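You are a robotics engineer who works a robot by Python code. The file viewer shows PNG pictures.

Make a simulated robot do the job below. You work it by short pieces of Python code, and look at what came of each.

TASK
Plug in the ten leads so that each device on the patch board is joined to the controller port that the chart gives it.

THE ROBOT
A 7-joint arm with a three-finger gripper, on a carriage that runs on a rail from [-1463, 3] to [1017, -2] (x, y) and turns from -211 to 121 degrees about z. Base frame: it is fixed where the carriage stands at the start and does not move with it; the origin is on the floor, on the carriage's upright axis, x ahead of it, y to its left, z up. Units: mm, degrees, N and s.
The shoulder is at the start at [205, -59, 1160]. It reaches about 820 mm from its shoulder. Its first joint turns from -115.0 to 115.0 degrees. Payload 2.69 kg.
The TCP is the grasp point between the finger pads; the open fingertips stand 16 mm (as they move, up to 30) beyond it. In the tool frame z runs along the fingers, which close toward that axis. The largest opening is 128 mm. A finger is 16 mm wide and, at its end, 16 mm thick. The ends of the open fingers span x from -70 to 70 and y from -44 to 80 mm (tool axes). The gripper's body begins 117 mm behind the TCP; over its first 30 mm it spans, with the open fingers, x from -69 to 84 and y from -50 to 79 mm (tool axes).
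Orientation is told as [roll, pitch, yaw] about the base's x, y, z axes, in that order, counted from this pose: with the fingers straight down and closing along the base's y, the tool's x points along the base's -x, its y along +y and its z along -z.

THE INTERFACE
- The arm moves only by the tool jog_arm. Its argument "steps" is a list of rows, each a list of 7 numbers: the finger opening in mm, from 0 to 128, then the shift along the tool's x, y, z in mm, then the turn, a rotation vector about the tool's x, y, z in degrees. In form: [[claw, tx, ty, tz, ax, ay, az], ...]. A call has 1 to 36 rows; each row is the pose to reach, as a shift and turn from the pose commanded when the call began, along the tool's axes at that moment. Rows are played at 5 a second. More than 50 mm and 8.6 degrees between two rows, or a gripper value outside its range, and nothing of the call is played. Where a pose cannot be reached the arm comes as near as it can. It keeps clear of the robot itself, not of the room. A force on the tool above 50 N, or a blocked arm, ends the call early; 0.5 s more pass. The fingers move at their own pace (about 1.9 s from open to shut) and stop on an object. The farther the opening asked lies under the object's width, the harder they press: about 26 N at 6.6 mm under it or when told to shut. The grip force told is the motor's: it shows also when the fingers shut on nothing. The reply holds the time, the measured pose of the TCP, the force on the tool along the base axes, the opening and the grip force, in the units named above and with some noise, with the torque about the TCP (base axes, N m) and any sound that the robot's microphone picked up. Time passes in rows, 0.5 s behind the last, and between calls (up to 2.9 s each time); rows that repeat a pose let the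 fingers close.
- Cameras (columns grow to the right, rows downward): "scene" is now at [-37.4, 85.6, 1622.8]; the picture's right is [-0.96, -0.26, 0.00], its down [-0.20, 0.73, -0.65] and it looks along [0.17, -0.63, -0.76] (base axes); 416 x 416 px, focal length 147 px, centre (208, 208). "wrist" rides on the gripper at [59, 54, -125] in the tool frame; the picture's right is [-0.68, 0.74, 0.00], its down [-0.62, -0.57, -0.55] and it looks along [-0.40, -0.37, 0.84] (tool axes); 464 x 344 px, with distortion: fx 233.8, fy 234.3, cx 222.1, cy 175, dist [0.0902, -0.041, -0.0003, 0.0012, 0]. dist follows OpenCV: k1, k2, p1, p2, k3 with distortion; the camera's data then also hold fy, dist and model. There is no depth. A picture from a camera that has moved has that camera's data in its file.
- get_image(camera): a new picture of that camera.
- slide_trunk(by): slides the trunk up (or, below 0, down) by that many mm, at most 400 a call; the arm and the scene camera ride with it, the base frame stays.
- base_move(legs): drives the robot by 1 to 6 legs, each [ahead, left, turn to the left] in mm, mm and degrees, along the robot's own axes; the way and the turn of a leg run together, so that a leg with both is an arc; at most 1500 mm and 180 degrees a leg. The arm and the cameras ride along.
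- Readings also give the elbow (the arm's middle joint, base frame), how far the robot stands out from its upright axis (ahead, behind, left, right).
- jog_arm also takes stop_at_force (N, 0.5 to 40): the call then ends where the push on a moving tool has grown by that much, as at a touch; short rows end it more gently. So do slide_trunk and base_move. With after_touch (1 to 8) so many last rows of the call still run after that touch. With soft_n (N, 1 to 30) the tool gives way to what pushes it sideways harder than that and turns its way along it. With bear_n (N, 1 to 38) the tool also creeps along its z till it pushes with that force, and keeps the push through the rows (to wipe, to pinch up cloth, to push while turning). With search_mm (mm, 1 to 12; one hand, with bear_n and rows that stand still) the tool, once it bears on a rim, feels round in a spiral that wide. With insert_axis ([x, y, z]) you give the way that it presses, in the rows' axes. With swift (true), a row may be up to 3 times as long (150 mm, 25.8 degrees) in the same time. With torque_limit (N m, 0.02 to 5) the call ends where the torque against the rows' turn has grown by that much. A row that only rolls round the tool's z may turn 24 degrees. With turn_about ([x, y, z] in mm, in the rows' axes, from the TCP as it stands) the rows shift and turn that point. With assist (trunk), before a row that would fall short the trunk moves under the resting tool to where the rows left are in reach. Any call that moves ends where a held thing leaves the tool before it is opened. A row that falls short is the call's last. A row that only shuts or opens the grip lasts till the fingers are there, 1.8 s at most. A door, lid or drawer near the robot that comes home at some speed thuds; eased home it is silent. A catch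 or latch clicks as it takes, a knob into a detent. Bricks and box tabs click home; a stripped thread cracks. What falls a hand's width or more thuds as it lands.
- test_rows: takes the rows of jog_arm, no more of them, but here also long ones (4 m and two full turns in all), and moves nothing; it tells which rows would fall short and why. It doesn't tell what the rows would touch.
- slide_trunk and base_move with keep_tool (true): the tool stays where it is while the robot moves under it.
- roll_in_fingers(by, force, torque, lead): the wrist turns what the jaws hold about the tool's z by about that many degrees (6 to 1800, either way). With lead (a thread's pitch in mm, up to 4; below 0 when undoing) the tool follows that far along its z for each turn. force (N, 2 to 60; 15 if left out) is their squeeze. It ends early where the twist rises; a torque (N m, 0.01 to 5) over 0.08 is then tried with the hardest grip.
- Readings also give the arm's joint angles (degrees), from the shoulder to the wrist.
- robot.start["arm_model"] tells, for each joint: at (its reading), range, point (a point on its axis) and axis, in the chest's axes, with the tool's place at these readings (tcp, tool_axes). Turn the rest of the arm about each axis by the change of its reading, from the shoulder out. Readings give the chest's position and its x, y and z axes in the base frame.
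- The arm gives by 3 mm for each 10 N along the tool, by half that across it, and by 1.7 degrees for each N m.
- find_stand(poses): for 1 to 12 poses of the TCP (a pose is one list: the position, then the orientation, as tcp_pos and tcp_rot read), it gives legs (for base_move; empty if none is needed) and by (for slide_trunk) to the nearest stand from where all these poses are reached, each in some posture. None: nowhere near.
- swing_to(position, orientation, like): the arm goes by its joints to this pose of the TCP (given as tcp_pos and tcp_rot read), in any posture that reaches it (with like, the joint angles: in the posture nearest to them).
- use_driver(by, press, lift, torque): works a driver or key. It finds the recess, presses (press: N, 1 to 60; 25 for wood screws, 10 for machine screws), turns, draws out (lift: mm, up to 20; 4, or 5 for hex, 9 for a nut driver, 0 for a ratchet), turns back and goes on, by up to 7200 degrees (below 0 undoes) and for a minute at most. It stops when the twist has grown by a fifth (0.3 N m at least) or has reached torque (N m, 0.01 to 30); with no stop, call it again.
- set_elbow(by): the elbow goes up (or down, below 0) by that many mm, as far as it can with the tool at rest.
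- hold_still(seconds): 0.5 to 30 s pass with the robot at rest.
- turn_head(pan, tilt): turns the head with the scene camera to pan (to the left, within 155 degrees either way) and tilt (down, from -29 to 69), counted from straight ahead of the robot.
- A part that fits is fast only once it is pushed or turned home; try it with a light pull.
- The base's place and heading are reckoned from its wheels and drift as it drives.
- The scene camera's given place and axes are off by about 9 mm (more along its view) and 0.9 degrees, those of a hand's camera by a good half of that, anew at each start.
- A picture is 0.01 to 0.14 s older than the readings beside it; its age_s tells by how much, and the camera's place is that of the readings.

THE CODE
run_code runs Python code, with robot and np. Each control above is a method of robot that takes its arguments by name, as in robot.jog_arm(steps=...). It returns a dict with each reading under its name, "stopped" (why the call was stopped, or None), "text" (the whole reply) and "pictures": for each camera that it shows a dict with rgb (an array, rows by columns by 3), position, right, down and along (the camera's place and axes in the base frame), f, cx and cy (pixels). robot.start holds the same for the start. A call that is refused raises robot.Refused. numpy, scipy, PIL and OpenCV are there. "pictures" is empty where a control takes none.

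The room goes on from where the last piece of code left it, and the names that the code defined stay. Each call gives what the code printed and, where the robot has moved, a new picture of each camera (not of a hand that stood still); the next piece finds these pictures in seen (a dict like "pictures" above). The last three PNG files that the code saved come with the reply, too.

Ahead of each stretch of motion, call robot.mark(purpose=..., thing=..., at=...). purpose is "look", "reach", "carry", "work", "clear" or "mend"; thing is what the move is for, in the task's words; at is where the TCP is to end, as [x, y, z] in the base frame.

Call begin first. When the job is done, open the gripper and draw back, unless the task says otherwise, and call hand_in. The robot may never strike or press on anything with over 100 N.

Request:
begin()

```text
The code runs in /workdir/runs/start0.
time: 0.0
tcp_pos: [512.8, -191.7, 1146.2]
tcp_rot: [-0.1, 0.0, 0.0]
force: [-0.4, -0.7, 0.6]
wrist_torque: [0.01, 0.04, 0.0]
width: 128.0
grip_force: 0.1
joint angles: [22.2, 1.2, 13.2, 91.6, -26.4, 89.5, -49.8]
elbow: [296.9, -98.5, 1449.3]
trunk travel left (down, up): [-797.0, 193.0]
robot x, y, heading: [-2.4, -0.7, -0.2]
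stands out: [1228.0, 1673.0, 225.0, 251.0]
chest position: [0.6, 0.6, 1180.5]
chest axes: [[1.0, 0.0, 0.0], [0.0, 1.0, 0.0], [0.0, 0.0, 1.0]]
head pan, tilt: [-74.8, 49.1]
at 0 s; pictures: scene, wrist
```

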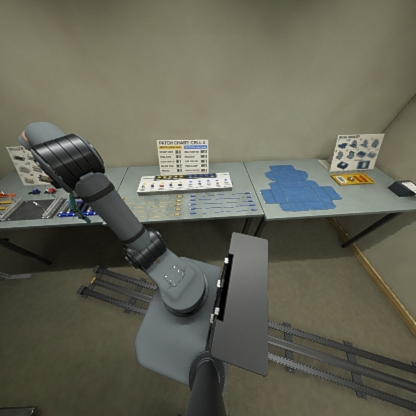

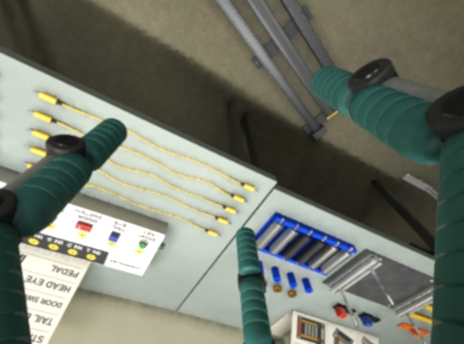

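```python
import numpy as np, cv2, json
from PIL import Image
s=robot.start
for k,v in s.items():
    if k!='pictures': print(k,':',v)
for c,p in s['pictures'].items():
    print(c,{k:v for k,v in p.items() if k!='rgb'})
im=s['pictures']['scene']['rgb']
Image.fromarray(im[120:240,100:280]).resize((1260,840),Image.LANCZOS).save('a.png')
Image.fromarray(s['pictures']['wrist']['rgb']).resize((1392,1032),Image.LANCZOS).save('b.png')
```

```text
stopped : None
text : time: 0.0
tcp_pos: [512.8, -191.7, 1146.2]
tcp_rot: [-0.1, 0.0, 0.0]
force: [-0.4, -0.7, 0.6]
wrist_torque: [0.01, 0.04, 0.0]
width: 128.0
grip_force: 0.1
joint angles: [22.2, 1.2, 13.2, 91.6, -26.4, 89.5, -49.8]
elbow: [296.9, -98.5, 1449.3]
trunk travel left (down, up): [-797.0, 193.0]
robot x, y, heading: [-2.4, -0.7, -0.2]
stands out: [1228.0, 1673.0, 225.0, 251.0]
chest position: [0.6, 0.6, 1180.5]
chest axes: [[1.0, 0.0, 0.0], [0.0, 1.0, 0.0], [0.0, 0.0, 1.0]]
head pan, tilt: [-74.8, 49.1]
time : 0.0
tcp_pos : [512.8, -191.7, 1146.2]
tcp_rot : [-0.1, 0.0, 0.0]
force : [-0.4, -0.7, 0.6]
wrist_torque : [0.01, 0.04, 0.0]
width : 128.0
grip_force : 0.1
joint angles : [22.2, 1.2, 13.2, 91.6, -26.4, 89.5, -49.8]
elbow : [296.9, -98.5, 1449.3]
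trunk travel left (down, up) : [-797.0, 193.0]
robot x, y, heading : [-2.4, -0.7, -0.2]
stands out : [1228.0, 1673.0, 225.0, 251.0]
chest position : [0.6, 0.6, 1180.5]
chest axes : [[1.0, 0.0, 0.0], [0.0, 1.0, 0.0], [0.0, 0.0, 1.0]]
head pan, tilt : [-74.8, 49.1]
arm_model : {'at': [22.16, 1.24, 13.2, 91.62, -26.37, 89.54, -49.76], 'range': [[-112.0, 112.0], [-135.0, 135.0], [-18.0, 155.0], [2.0, 147.0], [-164.0, 164.0], [-164.0, 164.0], [-172.0, 172.0]], 'point': [[60.0, 0.0, -100.0], [205.4, -59.2, -20.0], [205.4, -59.2, 0.0], [297.0, -98.8, 271.6], [371.4, -131.1, 286.5], [512.0, -191.9, 245.9], [512.0, -191.9, 175.9]], 'axis': [[0.0, 0.0, -1.0], [0.0, 0.0, -1.0], [0.3971, 0.9178, 0.0], [0.3971, 0.9178, 0.0], [0.8872, -0.3839, -0.2558], [0.6616, 0.5591, -0.4997], [0.0005, 0.0002, -1.0]], 'slides': [False, False, False, False, False, False, False], 'tcp': [512.2, -191.8, -34.1], 'tool_axes': [[-1.0, 0.0007, -0.0005], [0.0007, 1.0, 0.0002], [0.0005, 0.0002, -1.0]]}
scene {'position': array([ -37.4,   85.6, 1622.8]), 'right': array([-0.9648, -0.2628,  0.    ]), 'down': array([-0.1987,  0.7295, -0.6545]), 'along': array([ 0.172 , -0.6315, -0.7561]), 'f': 147.3, 'cx': 208.0, 'cy': 208.0, 'age_s': 0.042}
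wrist {'position': array([ 452.9, -135.8, 1270.5]), 'right': array([0.6756, 0.7373, 0.0014]), 'down': array([ 0.6166, -0.5659,  0.5473]), 'along': array([ 0.4044, -0.3689, -0.837 ]), 'f': 233.8, 'cx': 222.1, 'cy': 175.0, 'fy': 234.3, 'dist': array([ 0.0902, -0.041 , -0.0003,  0.0012,  0.    ]), 'model': 'radial', 'age_s': 0.045}
at 0 s; pictures: a.png, b.png
```

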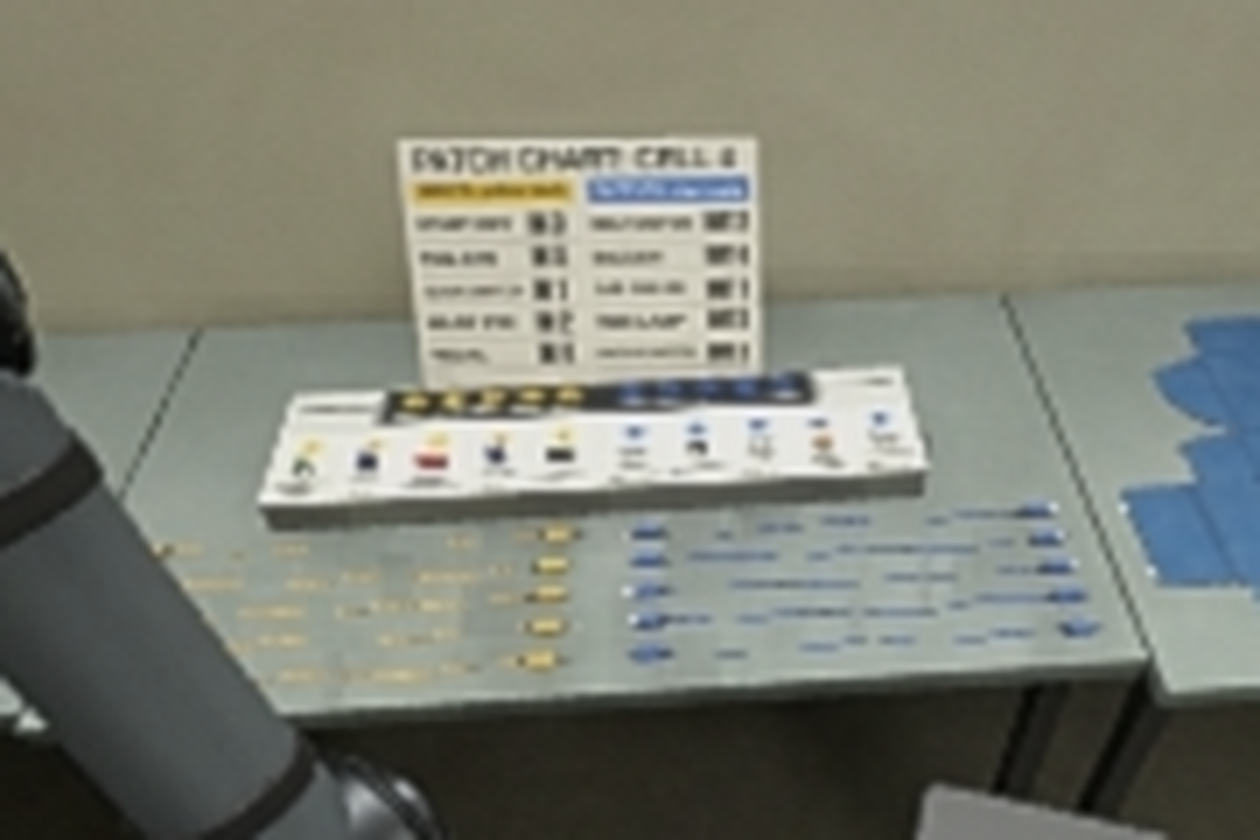

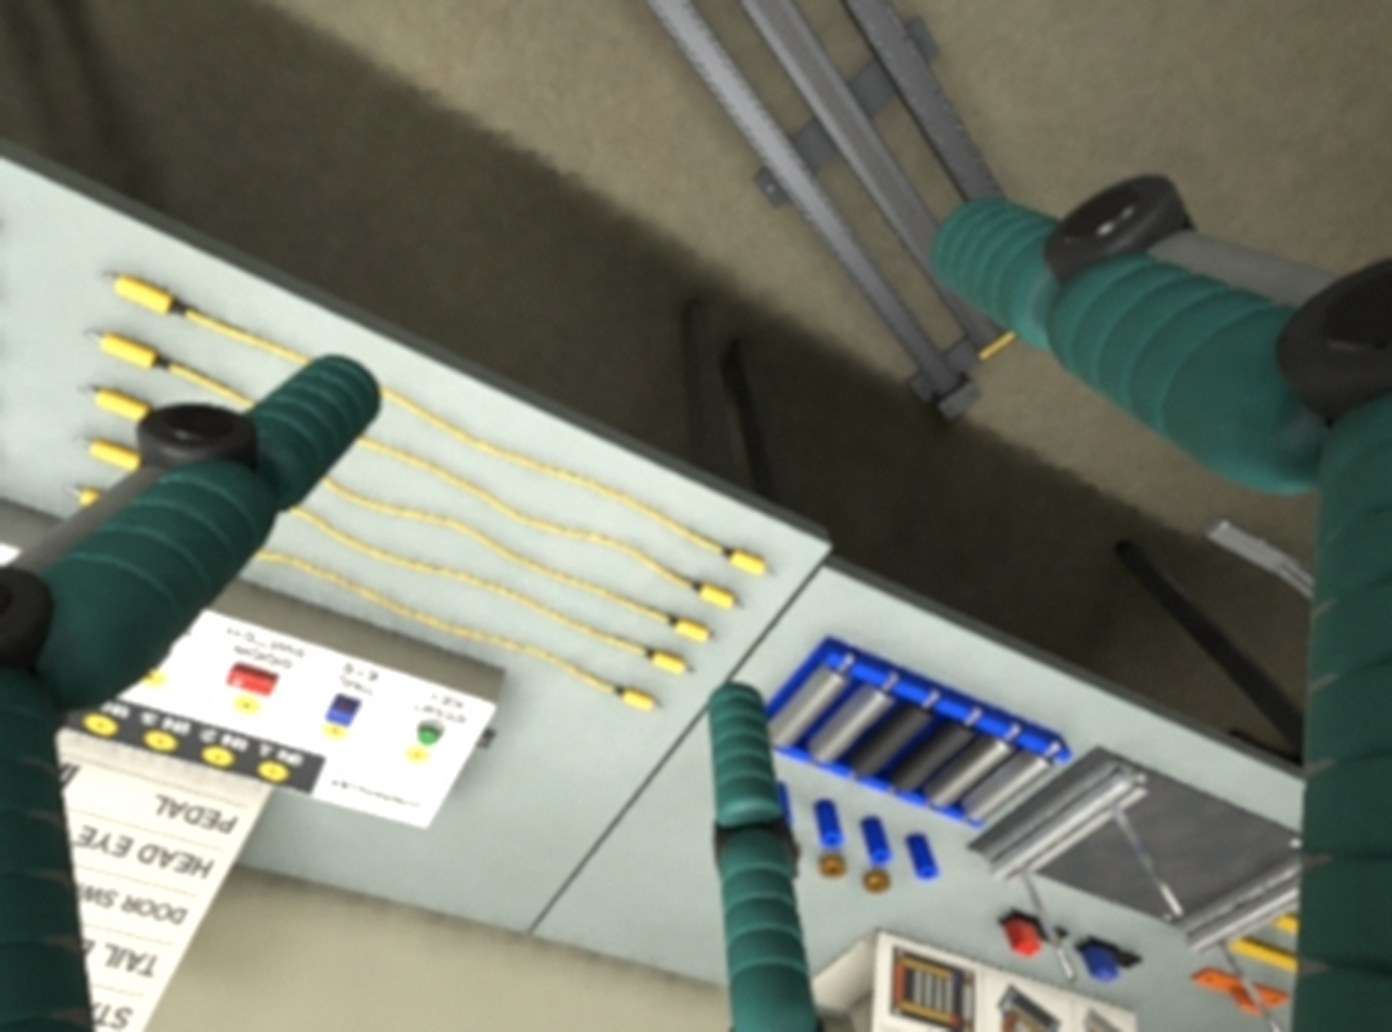

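```python
from scipy.spatial.transform import Rotation as Rot
np.set_printoptions(precision=1,suppress=True,linewidth=160)
def ray(p,u,v):
    if 'dist' in p and p['dist'] is not None:
        K=np.array([[p['f'],0,p['cx']],[0,p.get('fy',p['f']),p['cy']],[0,0,1.]])
        x,y=cv2.undistortPoints(np.array([[[u,v]]],float),K,np.array(p['dist'],float))[0,0]
    else:
        x=(u-p['cx'])/p['f'];y=(v-p['cy'])/p['f']
    d=np.array(p['along'])+x*np.array(p['right'])+y*np.array(p['down'])
    return np.array(p['position'],float),d/np.linalg.norm(d)
def proj(p,X):
    X=np.atleast_2d(np.array(X,float))-np.array(p['position'])
    c=np.stack([X@np.array(p['right']),X@np.array(p['down']),X@np.array(p['along'])],1)
    x=c[:,0]/c[:,2];y=c[:,1]/c[:,2]
    if 'dist' in p and p['dist'] is not None:
        k1,k2,p1,p2,k3=p['dist'];r2=x*x+y*y
        g=1+k1*r2+k2*r2*r2+k3*r2**3
        x,y=x*g+2*p1*x*y+p2*(r2+2*x*x),y*g+p1*(r2+2*y*y)+2*p2*x*y
    return np.stack([x*p['f']+p['cx'],y*p.get('fy',p['f'])+p['cy']],1)
def tri(rays):
    A=np.zeros((3,3));b=np.zeros(3)
    for o,d in rays:
        M=np.eye(3)-np.outer(d,d);A+=M;b+=M@o
    X=np.linalg.solve(A,b)
    return X,[float(np.linalg.norm(np.cross(X-o,d))) for o,d in rays]
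def onz(p,u,v,z):
    o,d=ray(p,u,v);return o+d*(z-o[2])/d[2]
S0=s['pictures']['scene'];W0=s['pictures']['wrist']
def sp(x,y): return (100+(x+.5)/7-.5,120+(y+.5)/7-.5)
def wp(x,y): return ((x+.5)/3-.5,(y+.5)/3-.5)
for n,a,b in [('boardFL',(260,500),(497,703)),('boardBL',(295,395),(427,827)),('plug front',(540,660),(143,294)),('plug2',(547,626),(128,351)),('IN1',(413,402),(273,770)),('IN4',(533,396),(100,724)),('dev1',(312,446),(417,753)),('dev3',(437,440),(246,705)),('tableback',(203,328),(533,932))]:
    print(n,tri([ray(S0,*sp(*a)),ray(W0,*wp(*b))]))
ims=[robot.get_image(camera='scene') for i in range(2)]
print(ims[0].keys())
```

```text
boardFL (array([ 693.1, -557.5,  859.3]), [13.319257815563335, 13.319257815563267])
boardBL (array([ 766.2, -745.5,  849.3]), [11.560762107929751, 11.5607621079297])
plug front (array([ 332. , -455.5,  835. ]), [7.847641619282961, 7.847641619282837])
plug2 (array([ 342.1, -497.4,  834.4]), [8.35868592159193, 8.35868592159208])
IN1 (array([ 611.5, -755. ,  863.2]), [11.028414424131023, 11.028414424131071])
IN4 (array([ 484.1, -809.5,  858.2]), [10.420971648385638, 10.420971648385686])
dev1 (array([ 686.8, -654.7,  859. ]), [12.144587181937531, 12.144587181937586])
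dev3 (array([ 551.7, -696.9,  864.7]), [11.071915615153362, 11.071915615153417])
tableback (array([1075. , -951.7,  759. ]), [11.763138720453371, 11.763138720453512])
dict_keys(['stopped', 'text', 'taken', 'pictures'])
at 0 s; pictures: none, as the robot has not moved
```

```python
def grab(cam,n=6):
    ps=[robot.get_image(camera=cam)['pictures'][cam] for i in range(n)]
    p=dict(ps[-1]);p['rgb']=np.mean([q['rgb'].astype(np.float32) for q in ps],0)
    for k in ['position','right','down','along']: p[k]=np.mean([q[k] for q in ps],0)
    return p
def save(a,name,sc=1):
    a=np.clip(a,0,255).astype(np.uint8)
    if sc!=1: a=cv2.resize(a,None,fx=sc,fy=sc,interpolation=cv2.INTER_CUBIC)
    Image.fromarray(a).save(name)
def rectify(p,O,ex,ey,w,h,res):
    # O top-left point, ex right, ey down
    U,V=np.meshgrid(np.arange(int(w/res))*res,np.arange(int(h/res))*res)
    X=np.array(O,float)+U.reshape(-1,1)*np.array(ex)+V.reshape(-1,1)*np.array(ey)
    uv=proj(p,X).astype(np.float32)
    back=((X-p['position'])@np.array(p['along']))<=0
    uv[back]=-100
    return cv2.remap(p['rgb'].astype(np.float32),uv[:,0].reshape(U.shape),uv[:,1].reshape(U.shape),cv2.INTER_CUBIC)
S1=grab('scene',12);W1=grab('wrist',6)
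def plan(p,z,name,x0=1000,y0=-1300,w=1500,h=1200,res=1.2):
    a=np.clip(rectify(p,[x0,y0,z],[-1,0,0],[0,1,0],w,h,res),0,255).astype(np.uint8).copy()
    for x in range(x0,x0-w,-100):
        cv2.line(a,(int((x0-x)/res),0),(int((x0-x)/res),a.shape[0]),(255,0,0),1);cv2.putText(a,str(x),(int((x0-x)/res)+2,12),0,.4,(255,255,0))
    for y in range(y0,y0+h,100):
        cv2.line(a,(0,int((y-y0)/res)),(a.shape[1],int((y-y0)/res)),(255,0,0),1);cv2.putText(a,str(y),(2,int((y-y0)/res)-2),0,.4,(255,255,0))
    save(a,name)
plan(S1,830,'a.png');plan(W1,830,'b.png')
save(S1['rgb'][130:230,120:270],'c.png',9)
```

```text
at 0 s; pictures: a.png, b.png, c.png
```

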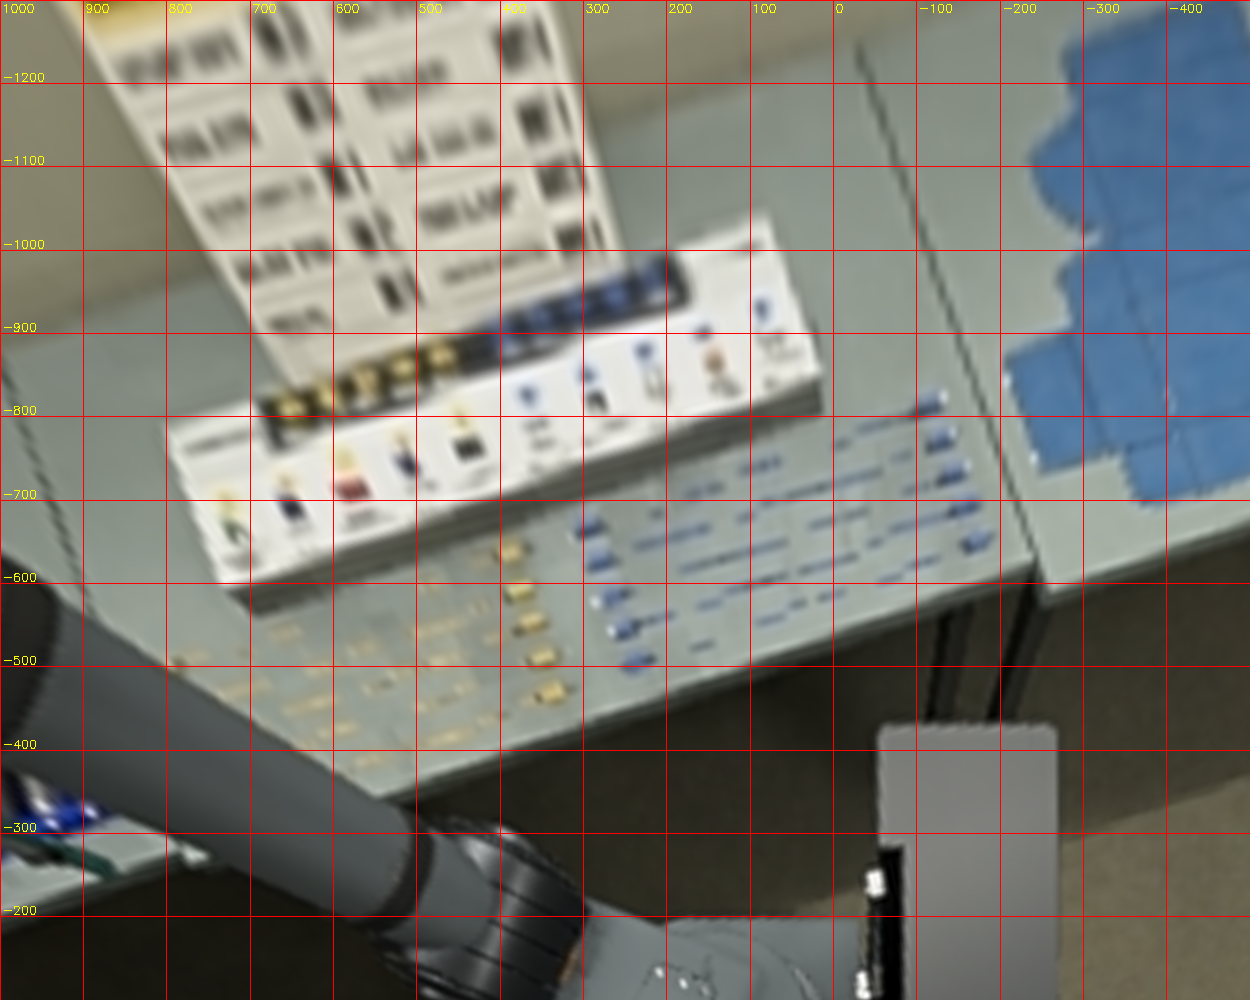

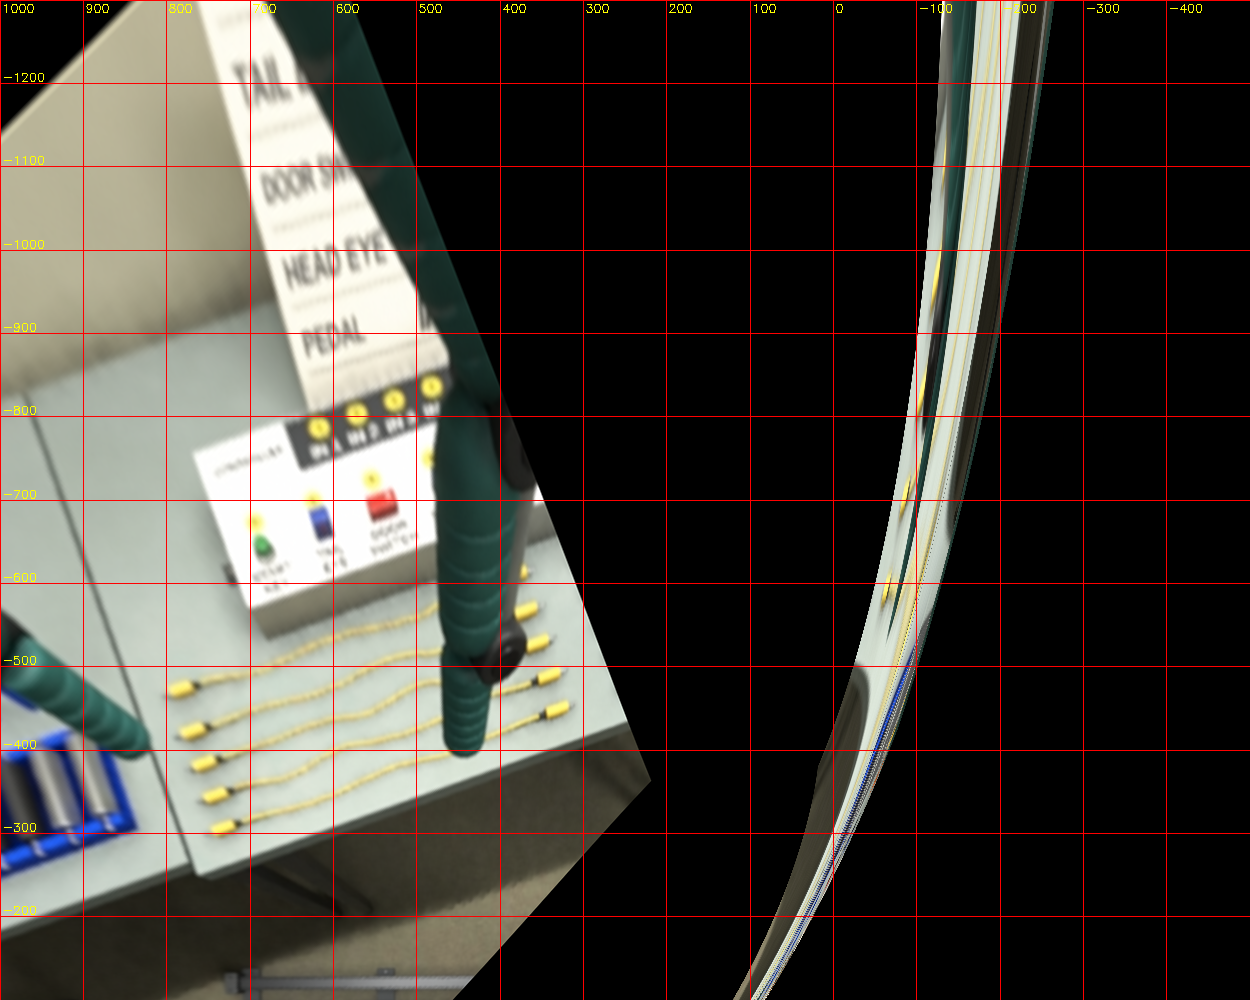

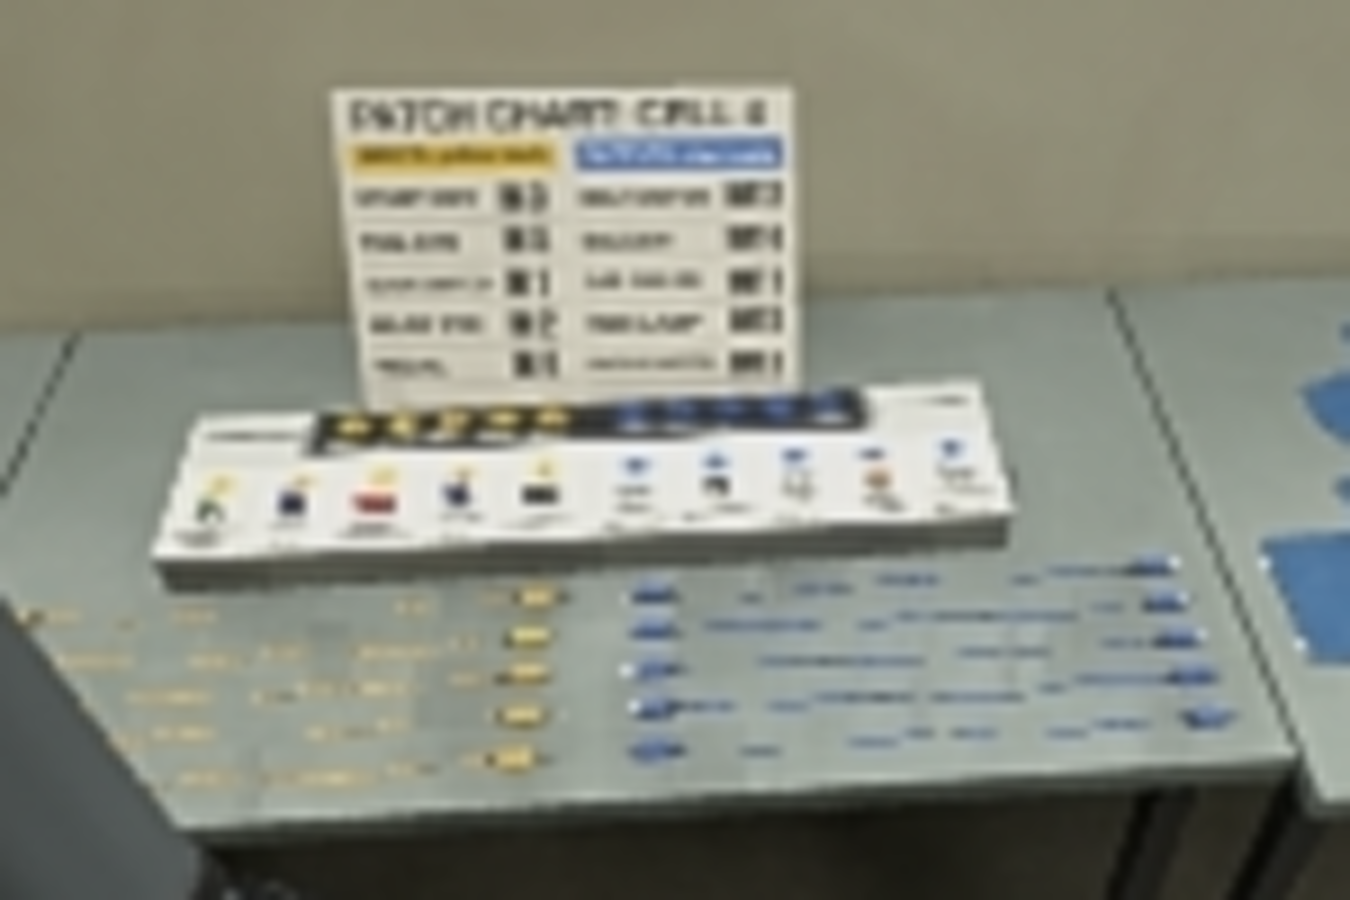

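```python
AM=s['arm_model'];Q0=np.array(AM['at']);RNG=np.array(AM['range']);PT=np.array(AM['point']);AX=np.array(AM['axis']);AX/=np.linalg.norm(AX,axis=1)[:,None]
TCP0=np.array(AM['tcp']);TA0=np.array(AM['tool_axes']).T
R0=np.diag([-1.,1,-1])
def rpy2R(r): return Rot.from_euler('xyz',r,degrees=True).as_matrix()@R0
def R2rpy(R): return Rot.from_matrix(R@R0).as_euler('xyz',degrees=True)
def rv(v): return Rot.from_rotvec(np.radians(v)).as_matrix()
def Rz(a): return rv([0,0,a])
def fk(q,st):
    # st=(x,y,heading,chest z)
    R=Rz(st[2]);t=np.array([st[0],st[1],st[3]],float)
    pts=[];axs=[]
    for i in range(7):
        p=R@PT[i]+t;a=R@AX[i];pts.append(p);axs.append(a)
        Ri=rv(a*(q[i]-Q0[i]));R=Ri@R;t=Ri@(t-p)+p
    return R@TCP0+t,R@TA0,np.array(pts),np.array(axs)
def ik(p,R,st,q,it=60,qpref=None):
    q=np.array(q,float)
    for k in range(it):
        p1,R1,pts,axs=fk(q,st)
        e=np.r_[p-p1,200*Rot.from_matrix(R@R1.T).as_rotvec()]
        if np.linalg.norm(e)<.2 and k>0: break
        J=np.r_[np.cross(axs,p1-pts).T,200*axs.T]
        free=np.ones(7)
        for _ in range(3):
            Jf=J*free
            dq=np.degrees(Jf.T@np.linalg.solve(Jf@Jf.T+100*np.eye(6),e))
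            hit=((q+dq<RNG[:,0])&(q<=RNG[:,0]+.01))|((q+dq>RNG[:,1])&(q>=RNG[:,1]-.01))
            if not (hit&(free>0)).any(): break
            free[hit]=0
        m=np.abs(dq).max()
        if m>15: dq*=15/m
        q=np.clip(q+dq,RNG[:,0],RNG[:,1])
    p1,R1,_,_=fk(q,st)
    return q,np.linalg.norm(np.r_[p-p1,200*Rot.from_matrix(R@R1.T).as_rotvec()])
ang=np.radians(19.5)
U=np.array([-np.cos(ang),-np.sin(ang),0]);V=np.array([np.sin(ang),-np.cos(ang),0]);Z=np.array([0,0,1.])
def pickR(a,th,third=0):
    t=np.radians(th);a=np.array(a,float);a/=np.linalg.norm(a)
    z=np.cos(t)*a-np.sin(t)*Z;y=np.sin(t)*a+np.cos(t)*Z
    return np.stack([np.cross(y,z),y,z],1)@Rz(third)
def insR(l,th,third=0):
    t=np.radians(th);l=np.array(l,float);l/=np.linalg.norm(l)
    z=-np.cos(t)*Z-np.sin(t)*l;y=-np.sin(t)*Z+np.cos(t)*l
    return np.stack([np.cross(y,z),y,z],1)@Rz(third)
def lean(az): # 0 = to the front, + = to the right
    return -V*np.cos(np.radians(az))+U*np.sin(np.radians(az))
PIN=np.array([0,-8.4,22])
rng=np.random.default_rng(0)
def allik(p,R,st,n=25):
    out=[]
    for i in range(n):
        q=rng.uniform(RNG[:,0],RNG[:,1])*.8;q[0]*=.5;q[1]*=.5
        q,e=ik(p,R,st,q)
        if e<1: out.append(q)
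    return out
st=(550,0,-90,1100)
for n,P,R in [('YL',(775,-475,838),pickR(-U,30)),('YR',(382,-610,838),pickR(U,30)),('dev1',(687,-655,895),insR(lean(-30),30)),('dev5',(415,-750,895),insR(lean(0),30)),('IN1',(611,-755,895),insR(lean(0),30)),('IN5',(440,-820,895),insR(lean(0),30))]:
    sols=allik(np.array(P)-R@PIN,R,st)
    print(n,len(sols),R2rpy(R))
    for sg in (1,-1):
        ss=[q for q in sols if q[5]*sg>0];ss.sort(key=lambda q:abs(q[0])+abs(q[1]))
        for q in ss[:2]: print('   ',q)
save(S1['rgb'][90:416,0:330],'a.png',4)
```

```text
YL 22 [ 60.    0.  -70.5]
    [   0.5    2.2   59.   109.8   41.    76.4 -100. ]
    [ 18.1 -23.2  59.6 107.2  47.7  75.5 -96.9]
    [ -1.4   4.9  59.  109.7 -96.8 -76.6 123.1]
    [  7.6  -8.1  59.  109.5 -93.4 -75.8 123.3]
YR 19 [ 60.    0.  109.5]
    [  -4.8   -6.5   57.3  118.3 -114.9   69.9 -114.4]
    [  28.2  -52.8   60.   105.6  -97.5   73.3 -126.7]
    [  5.8 -22.1  57.6 116.3 109.8 -70.4 102.4]
    [ 14.5 -34.6  58.2 113.2 115.1 -71.1  99.8]
dev1 22 [-30.    0.  -10.5]
    [-24.8   6.2  28.1 122.  -82.   16.7   9. ]
    [-28.7  12.   28.3 121.5 -81.4  15.6   7.2]
    [ -26.2    8.3   28.2  121.9  106.1  -16.3 -163.2]
    [ -26.7    9.    28.2  121.8  106.1  -16.1 -163.5]
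dev5 19 [-30.   -0.   19.5]
    [  18.9    0.4   43.    90.1   32.    33.3 -170.1]
    [  18.     1.6   43.    90.2   32.2   33.5 -170.7]
    [  19.     0.2   43.    90.2 -130.9  -33.3   26.8]
    [  17.5    2.3   43.    90.1 -130.7  -33.6   26.3]
IN1 20 [-30.   -0.   19.5]
    [   0.6   -2.    38.7   99.3   29.9   18.4 -143.9]
    [ -24.2   32.2   41.5   93.3   30.9   25.8 -156.1]
    [  -3.4    3.6   38.7   99.3 -138.8  -19.1   42.3]
    [  -5.9    7.1   38.8   99.1 -137.9  -19.6   40.9]
IN5 18 [-30.   -0.   19.5]
    [  19.7   -6.4   55.    64.3   14.9   43.9 -151.9]
    [ -10.9   33.8   60.5   52.4   12.6   55.3 -162.2]
    [  12.9    2.7   54.9   64.6 -140.9  -44.7   48.1]
    [  12.2    3.6   54.9   64.5 -140.7  -44.9   47.9]
at 0 s; pictures: a.png
```

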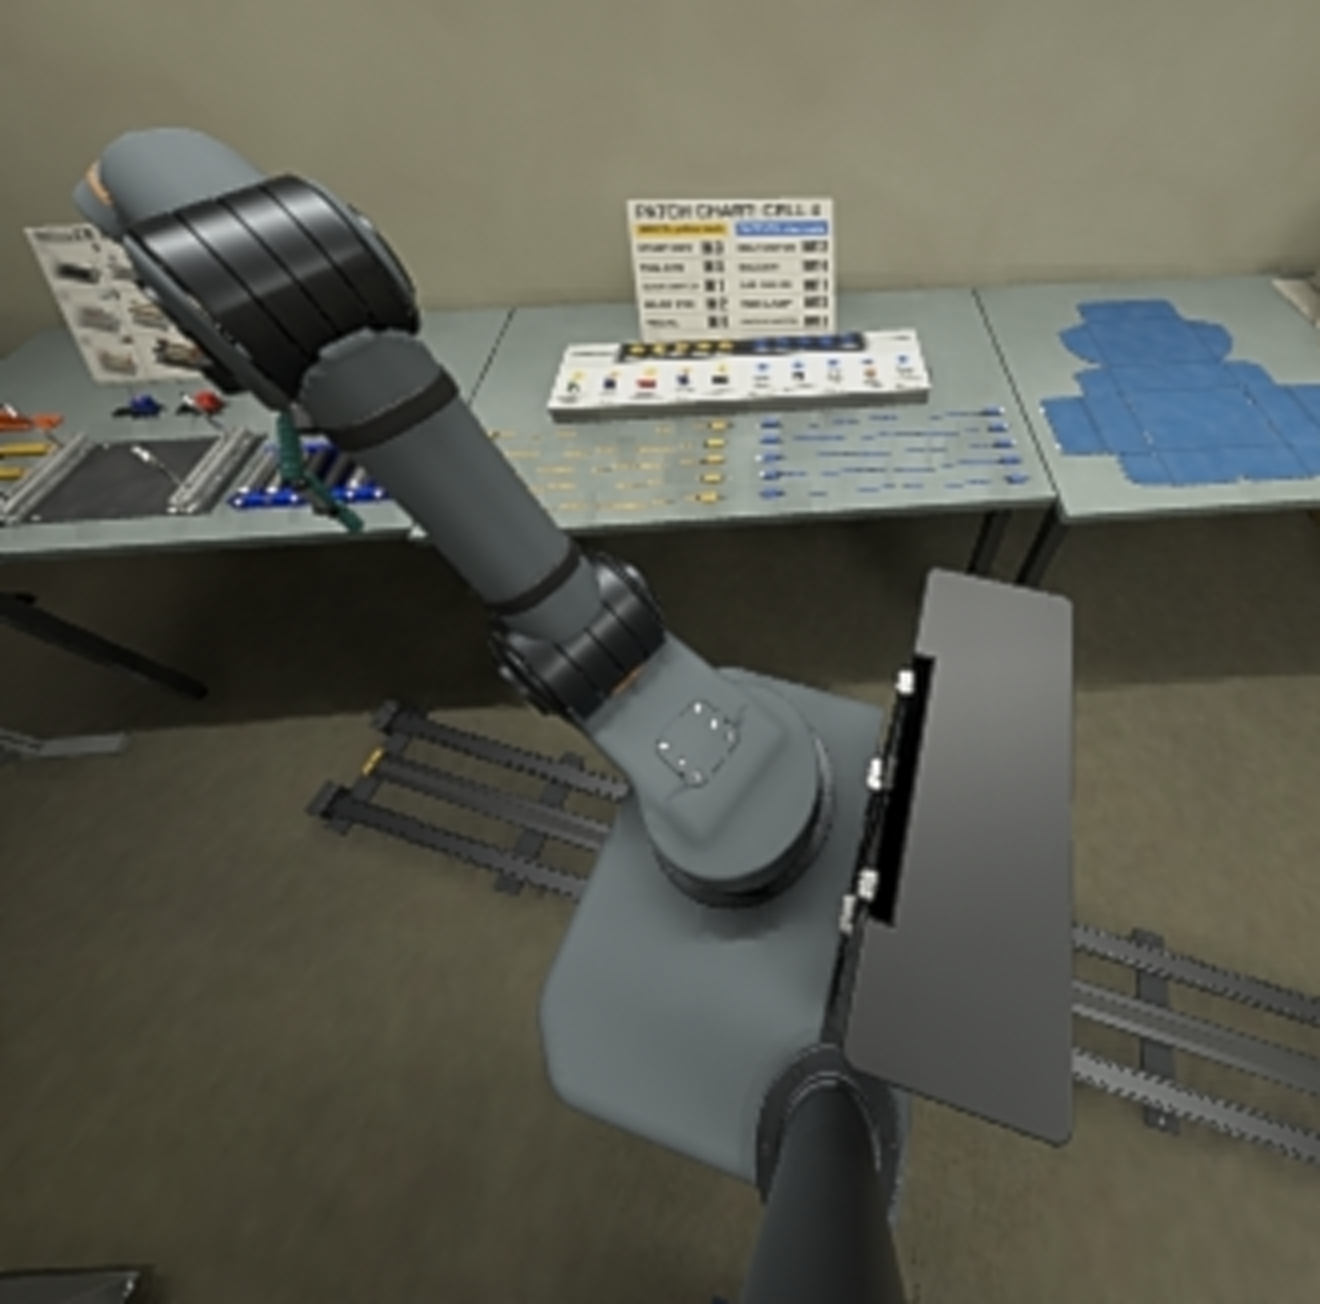

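```python
for z in (1080,1000,300):
    print(z,[onz(S1,x/4,y/4+90,z)[:2] for x,y in [(540,1010),(560,1100),(760,1180),(880,710),(740,668),(650,860),(830,800)]])
def interp(p0,R0_,p1,R1,n):
    w=Rot.from_matrix(R1@R0_.T).as_rotvec()
    return [(p0+(p1-p0)*t,Rot.from_rotvec(w*t).as_matrix()@R0_) for t in np.linspace(0,1,n+1)[1:]]
def follow(poses,st,q):
    out=[]
    for (pa,Ra),(pb,Rb) in zip(poses[:-1],poses[1:]):
        worst=0;mj6=999
        for p,R in interp(pa,Ra,pb,Rb,20):
            q,e=ik(p,R,st,q);worst=max(worst,e);mj6=min(mj6,abs(q[5]))
        out.append((q,worst,mj6))
    return out
th=30
for st in [(450,0,-85,1000),(450,0,-85,920)]:
  for third in (0,-120):
    print(st,third)
    pin=Rz(-third)@PIN
    L=[('YL',(775,-475,838),pickR(-U,th,third)),('dev1',(687,-655,895),insR(lean(-45),th,third)),('YR',(382,-610,838),pickR(U,th,third)),('IN1',(611,-755,895),insR(lean(20),th,third)),('YL',(735,-306,838),pickR(-U,th,third)),('dev5',(415,-750,895),insR(lean(-45),th,third)),('YR',(335,-447,838),pickR(U,th,third)),('IN5',(440,-820,895),insR(lean(20),th,third))]
    poses=[(np.array(P)-R@pin,R) for n,P,R in L]
    sols=[q for q in allik(*poses[0],st) if q[5]>0];sols.sort(key=lambda q:abs(q[0])+abs(q[1]))
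    if not sols: continue
    print('  YL',sols[0])
    for (n,_,_),(q,w,m) in zip(L[1:],follow(poses,st,sols[0])): print('  ',n,q,round(w,1),round(m))
```

```text
1080 [array([150.5, 151.7]), array([114.1, 185.4]), array([-19.4, 183.1]), array([ -30.4, -104.9]), array([ 105.6, -108.3]), array([117.7,  53.6]), array([ -6.1, -23.2])]
1000 [array([178.2, 161.4]), array([136.4, 200.1]), array([-16.8, 197.5]), array([ -29.4, -133. ]), array([ 126.7, -136.8]), array([140.5,  48.9]), array([ -1.5, -39.2])]
300 [array([420.6, 246.7]), array([331.7, 328.9]), array([  6.4, 323.3]), array([ -20.4, -378.8]), array([ 311.1, -386.8]), array([340.5,   7.7]), array([  38.9, -179.4])]
(450, 0, -85, 1000) 0
  YL [ -5.9   3.1  41.7 112.6  43.2  80.5 -85.7]
   dev1 [-27.3  -1.7  28.   91.6 -50.   57.9 -25.6] 0.0 58
   YR [  -9.4   -8.3   40.4  116.   -95.4   75.4 -137.5] 0.0 61
   IN1 [  -1.3    1.2   34.6   79.7   11.4   49.9 -152.2] 0.0 50
   YL [ -35.    56.8   31.   147.    32.9   72.  -108.2] 0.0 53
   dev5 [-23.9  35.6  33.3  82.  -26.7  43.  -72.2] 0.0 43
   YR [ -54.3   62.6   31.1  146.9 -130.8   69.6 -111.3] 0.0 46
   IN5 [  14.2    1.4   55.5   38.6    1.8   79.9 -168.6] 0.1 48
(450, 0, -85, 1000) -120
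  YL [  0.1  -5.5  41.8 112.4  45.8  79.2 155.4]
   dev1 [-94.3  82.4  60.6  27.6 -44.9  82.9 172. ] 0.2 73
   YR [-78.2  81.5  55.1  79.7 -96.8  67.3  78.2] 0.0 67
   IN1 [-49.5  63.1  53.5  42.6   2.7  76.5  73.7] 0.0 67
   YL [-85.  109.9  42.1 111.6  15.2  93.4 142.5] 0.0 79
   dev5 [-55.6  73.6  51.7  46.5 -24.4  61.7 149. ] 0.0 62
   YR [ -98.   108.2   40.4  116.1 -116.3   62.   106.3] 0.0 59
   IN5 [-1.7 22.2 61.5 25.9 -1.7 90.3 65.7] 0.1 50
(450, 0, -85, 920) 0
  YL [ -7.5   5.4  29.8 110.   35.   89.1 -75.5]
   dev1 [-24.2  -6.1  24.5  77.5 -50.4  77.  -41.6] 0.0 77
   YR [  -7.1  -11.6   28.2  113.2  -90.9   82.3 -155.2] 0.0 80
   IN1 [   4.1   -6.3   32.5   63.8   -0.9   69.3 -147.4] 0.2 69
   YL [-28.7  47.6   9.9 147.   22.8  88.3 -96. ] 0.2 73
   dev5 [-16.9  26.3  28.4  71.1 -29.8  62.  -80.3] 0.0 62
   YR [ -48.4   54.3    9.9  147.  -113.1   64.  -134.1] 0.0 64
   IN5 [  12.1    4.3   53.7   24.4   -6.    96.6 -168.7] 12.9 57
(450, 0, -85, 920) -120
  YL [-17.4  19.6  30.7 108.2  30.4  92.8 162.4]
   dev1 [-77.   63.4  43.6  43.  -46.3  85.6 172. ] 0.2 86
   YR [-57.1  57.6  36.3  97.  -95.2  70.   76.1] 0.0 70
   IN1 [-36.1  47.1  45.   40.2  -4.   87.9  76.5] 0.0 71
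   YL [-74.6 100.7  26.2 117.1   8.4 104.3 144.2] 0.0 91
   dev5 [-43.9  60.4  43.3  43.7 -28.9  75.4 144.5] 0.0 75
   YR [ -81.2   92.9   21.6  126.  -110.1   59.8   95.8] 0.0 60
   IN5 [12.9  3.2 54.5 22.4 -6.7 98.  71.3] 12.5 56
at 0 s; pictures: none, as the robot has not moved
```

```python
def show(r,keys=('stopped','time','tcp_pos','tcp_rot','force','wrist_torque','width','grip_force','joint angles','robot x, y, heading','chest position')):
    print({k:r.get(k) for k in keys})
robot.mark(purpose='reach',thing='yellow leads',at=[315,-527,1146])
r=robot.base_move(legs=[[462,0,0],[0,0,-85]]);print(r['text'])
r=robot.turn_head(pan=-2,tilt=45);show(r)
S2=grab('scene',10);W2=grab('wrist',6)
save(S2['rgb'][90:290,90:330],'a.png',5);save(W2['rgb'],'b.png',3)
```

```text
time: 6.6
tcp_pos: [286.9, -521.6, 1145.8]
tcp_rot: [0.0, 0.0, -87.8]
force: [0.0, 0.1, -0.1]
wrist_torque: [-0.01, -0.01, 0.01]
width: 128.0
grip_force: 0.0
joint angles: [22.2, 1.2, 13.2, 91.6, -26.3, 89.5, -49.8]
elbow: [372.1, -302.0, 1449.7]
trunk travel left (down, up): [-797.0, 193.0]
robot x, y, heading: [460.3, 2.2, -87.9]
stands out: [592.0, 219.0, 772.0, 2135.0]
chest position: [459.4, -0.3, 1180.4]
chest axes: [[0.0392, -0.9992, 0.0], [0.9992, 0.0392, -0.0002], [0.0002, 0.0, 1.0]]
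head pan, tilt: [-74.8, 49.1]
{'stopped': None, 'time': 8.4, 'tcp_pos': [286.6, -521.6, 1145.7], 'tcp_rot': [0.0, 0.0, -87.8], 'force': [-1.1, -0.2, 0.2], 'wrist_torque': [0.02, -0.01, -0.01], 'width': 128.0, 'grip_force': 0.1, 'joint angles': [22.2, 1.2, 13.2, 91.6, -26.4, 89.5, -49.8], 'robot x, y, heading': [460.2, 2.2, -87.9], 'chest position': [459.2, -0.3, 1180.4]}
at 8 s; pictures: scene, wrist, a.png, b.png
```

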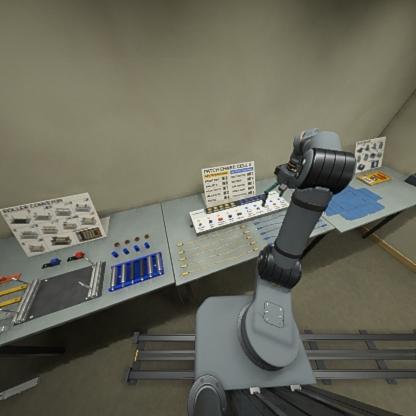

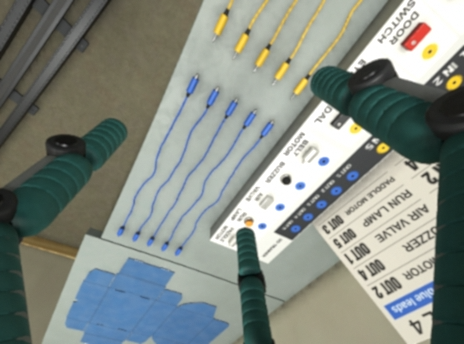

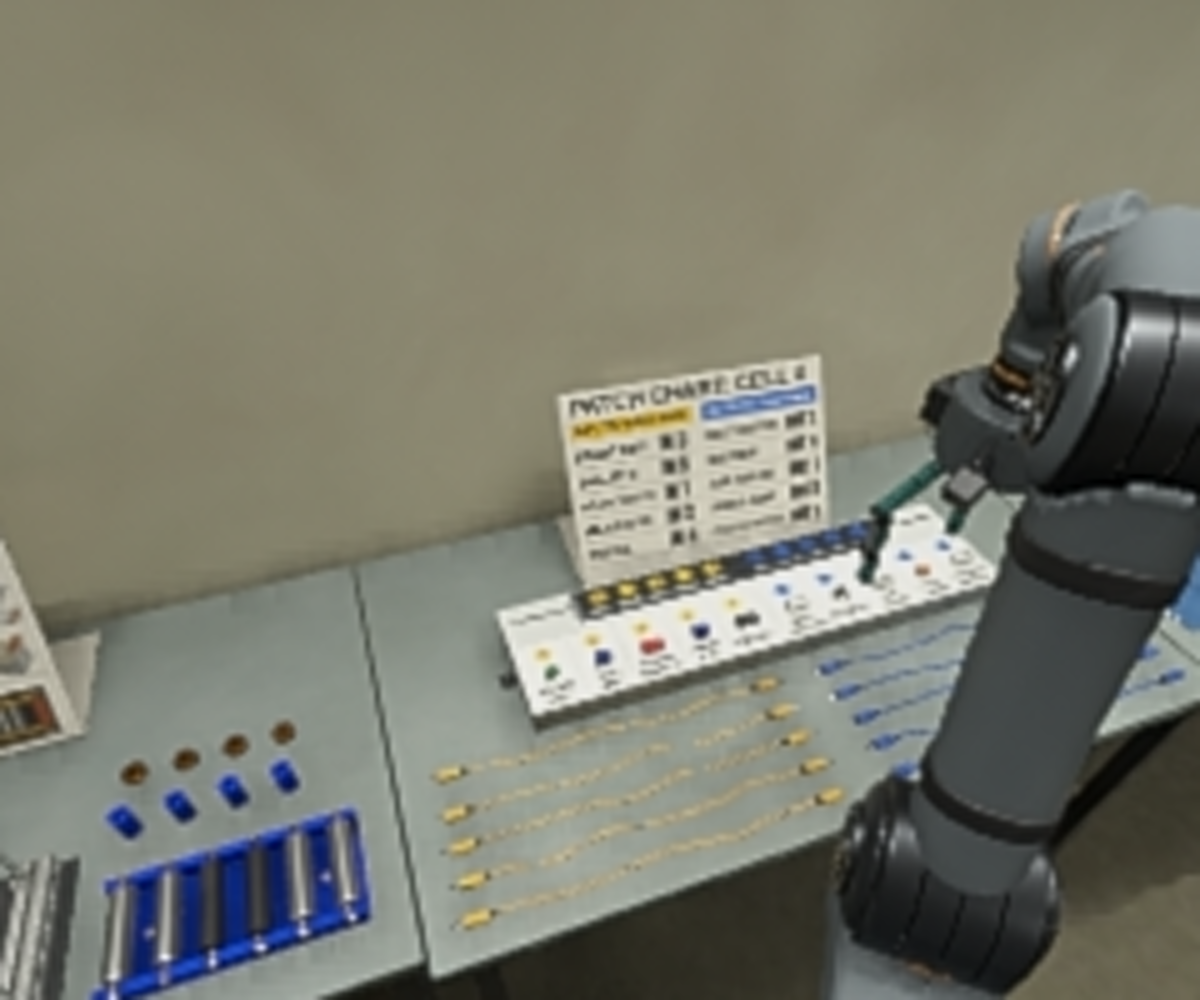

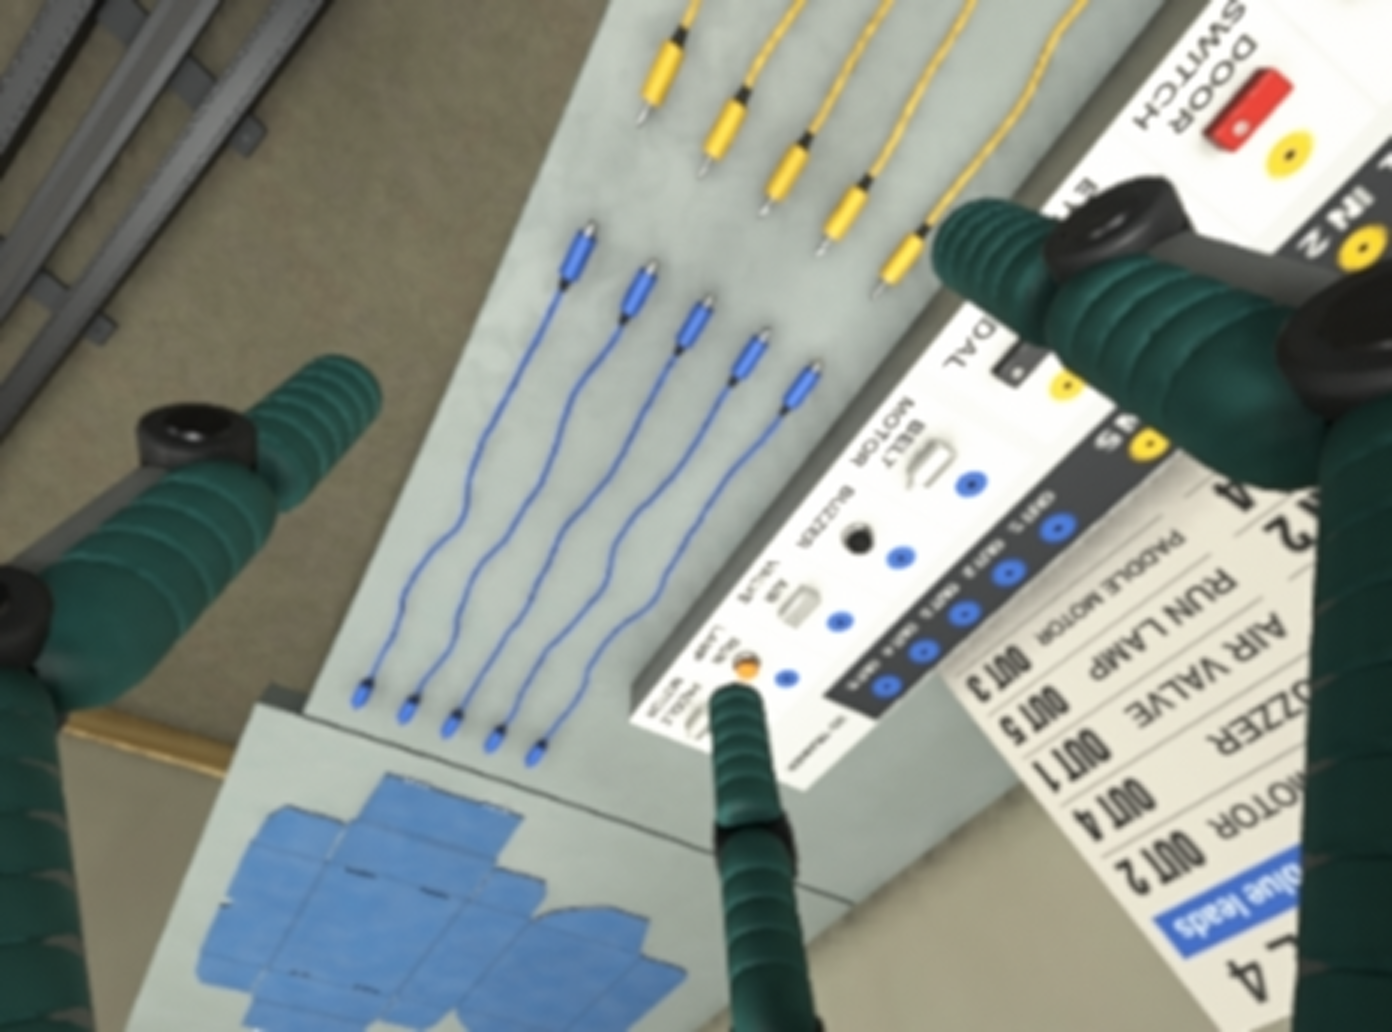

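```python
for n,a,b in [('plug front',(143,294),(662,73)),('plug2',(128,351),(724,128)),('IN2',(218,756),(1363,248)),('dev3',(246,705),(1290,155))]:
    print(n,tri([ray(W1,*wp(*a)),ray(W2,*wp(*b))]))
O=np.array([700,-560,0.])
def T2B(u,v,z): return O+u*U+v*V+z*Z
def B2T(X): X=np.array(X,float)-O;return np.stack([X@U,X@V,X@Z],-1)
def tplan(p,z,name,u0=-200,u1=950,v0=-320,v1=330,res=.9,step=50):
    a=np.clip(rectify(p,T2B(u0,v1,z),U,-V,u1-u0,v1-v0,res),0,255).astype(np.uint8).copy()
    for u in range(int(np.ceil(u0/step)*step),int(u1),step):
        x=int((u-u0)/res);cv2.line(a,(x,0),(x,8),(255,0,0),1);cv2.putText(a,str(u),(x+2,18),0,.4,(255,0,0))
        for v in range(int(np.ceil(v0/step)*step),int(v1),step): cv2.drawMarker(a,(x,int((v1-v)/res)),(255,0,0),0,5)
    for v in range(int(np.ceil(v0/step)*step),int(v1),step):
        y=int((v1-v)/res);cv2.putText(a,str(v),(2,y-2),0,.4,(255,0,0))
    if name: save(a,name)
    return a
tplan(W2,830,'a.png');tplan(W2,868,'b.png');tplan(W2,830,'c.png',u0=220,u1=470,v0=-260,v1=-20,res=.22,step=10)
```

```text
plug front (array([ 329.1, -463.1,  811.9]), [2.4368597941876944, 2.4368597941876287])
plug2 (array([ 339.6, -504.7,  813. ]), [2.1335776313746266, 2.133577631374656])
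IN2 (array([ 569.1, -779. ,  846.9]), [1.3389156247496468, 1.338915624749595])
dev3 (array([ 551.9, -703.7,  847.5]), [1.4187227456477285, 1.418722745647639])
at 8 s; pictures: a.png, b.png, c.png
```

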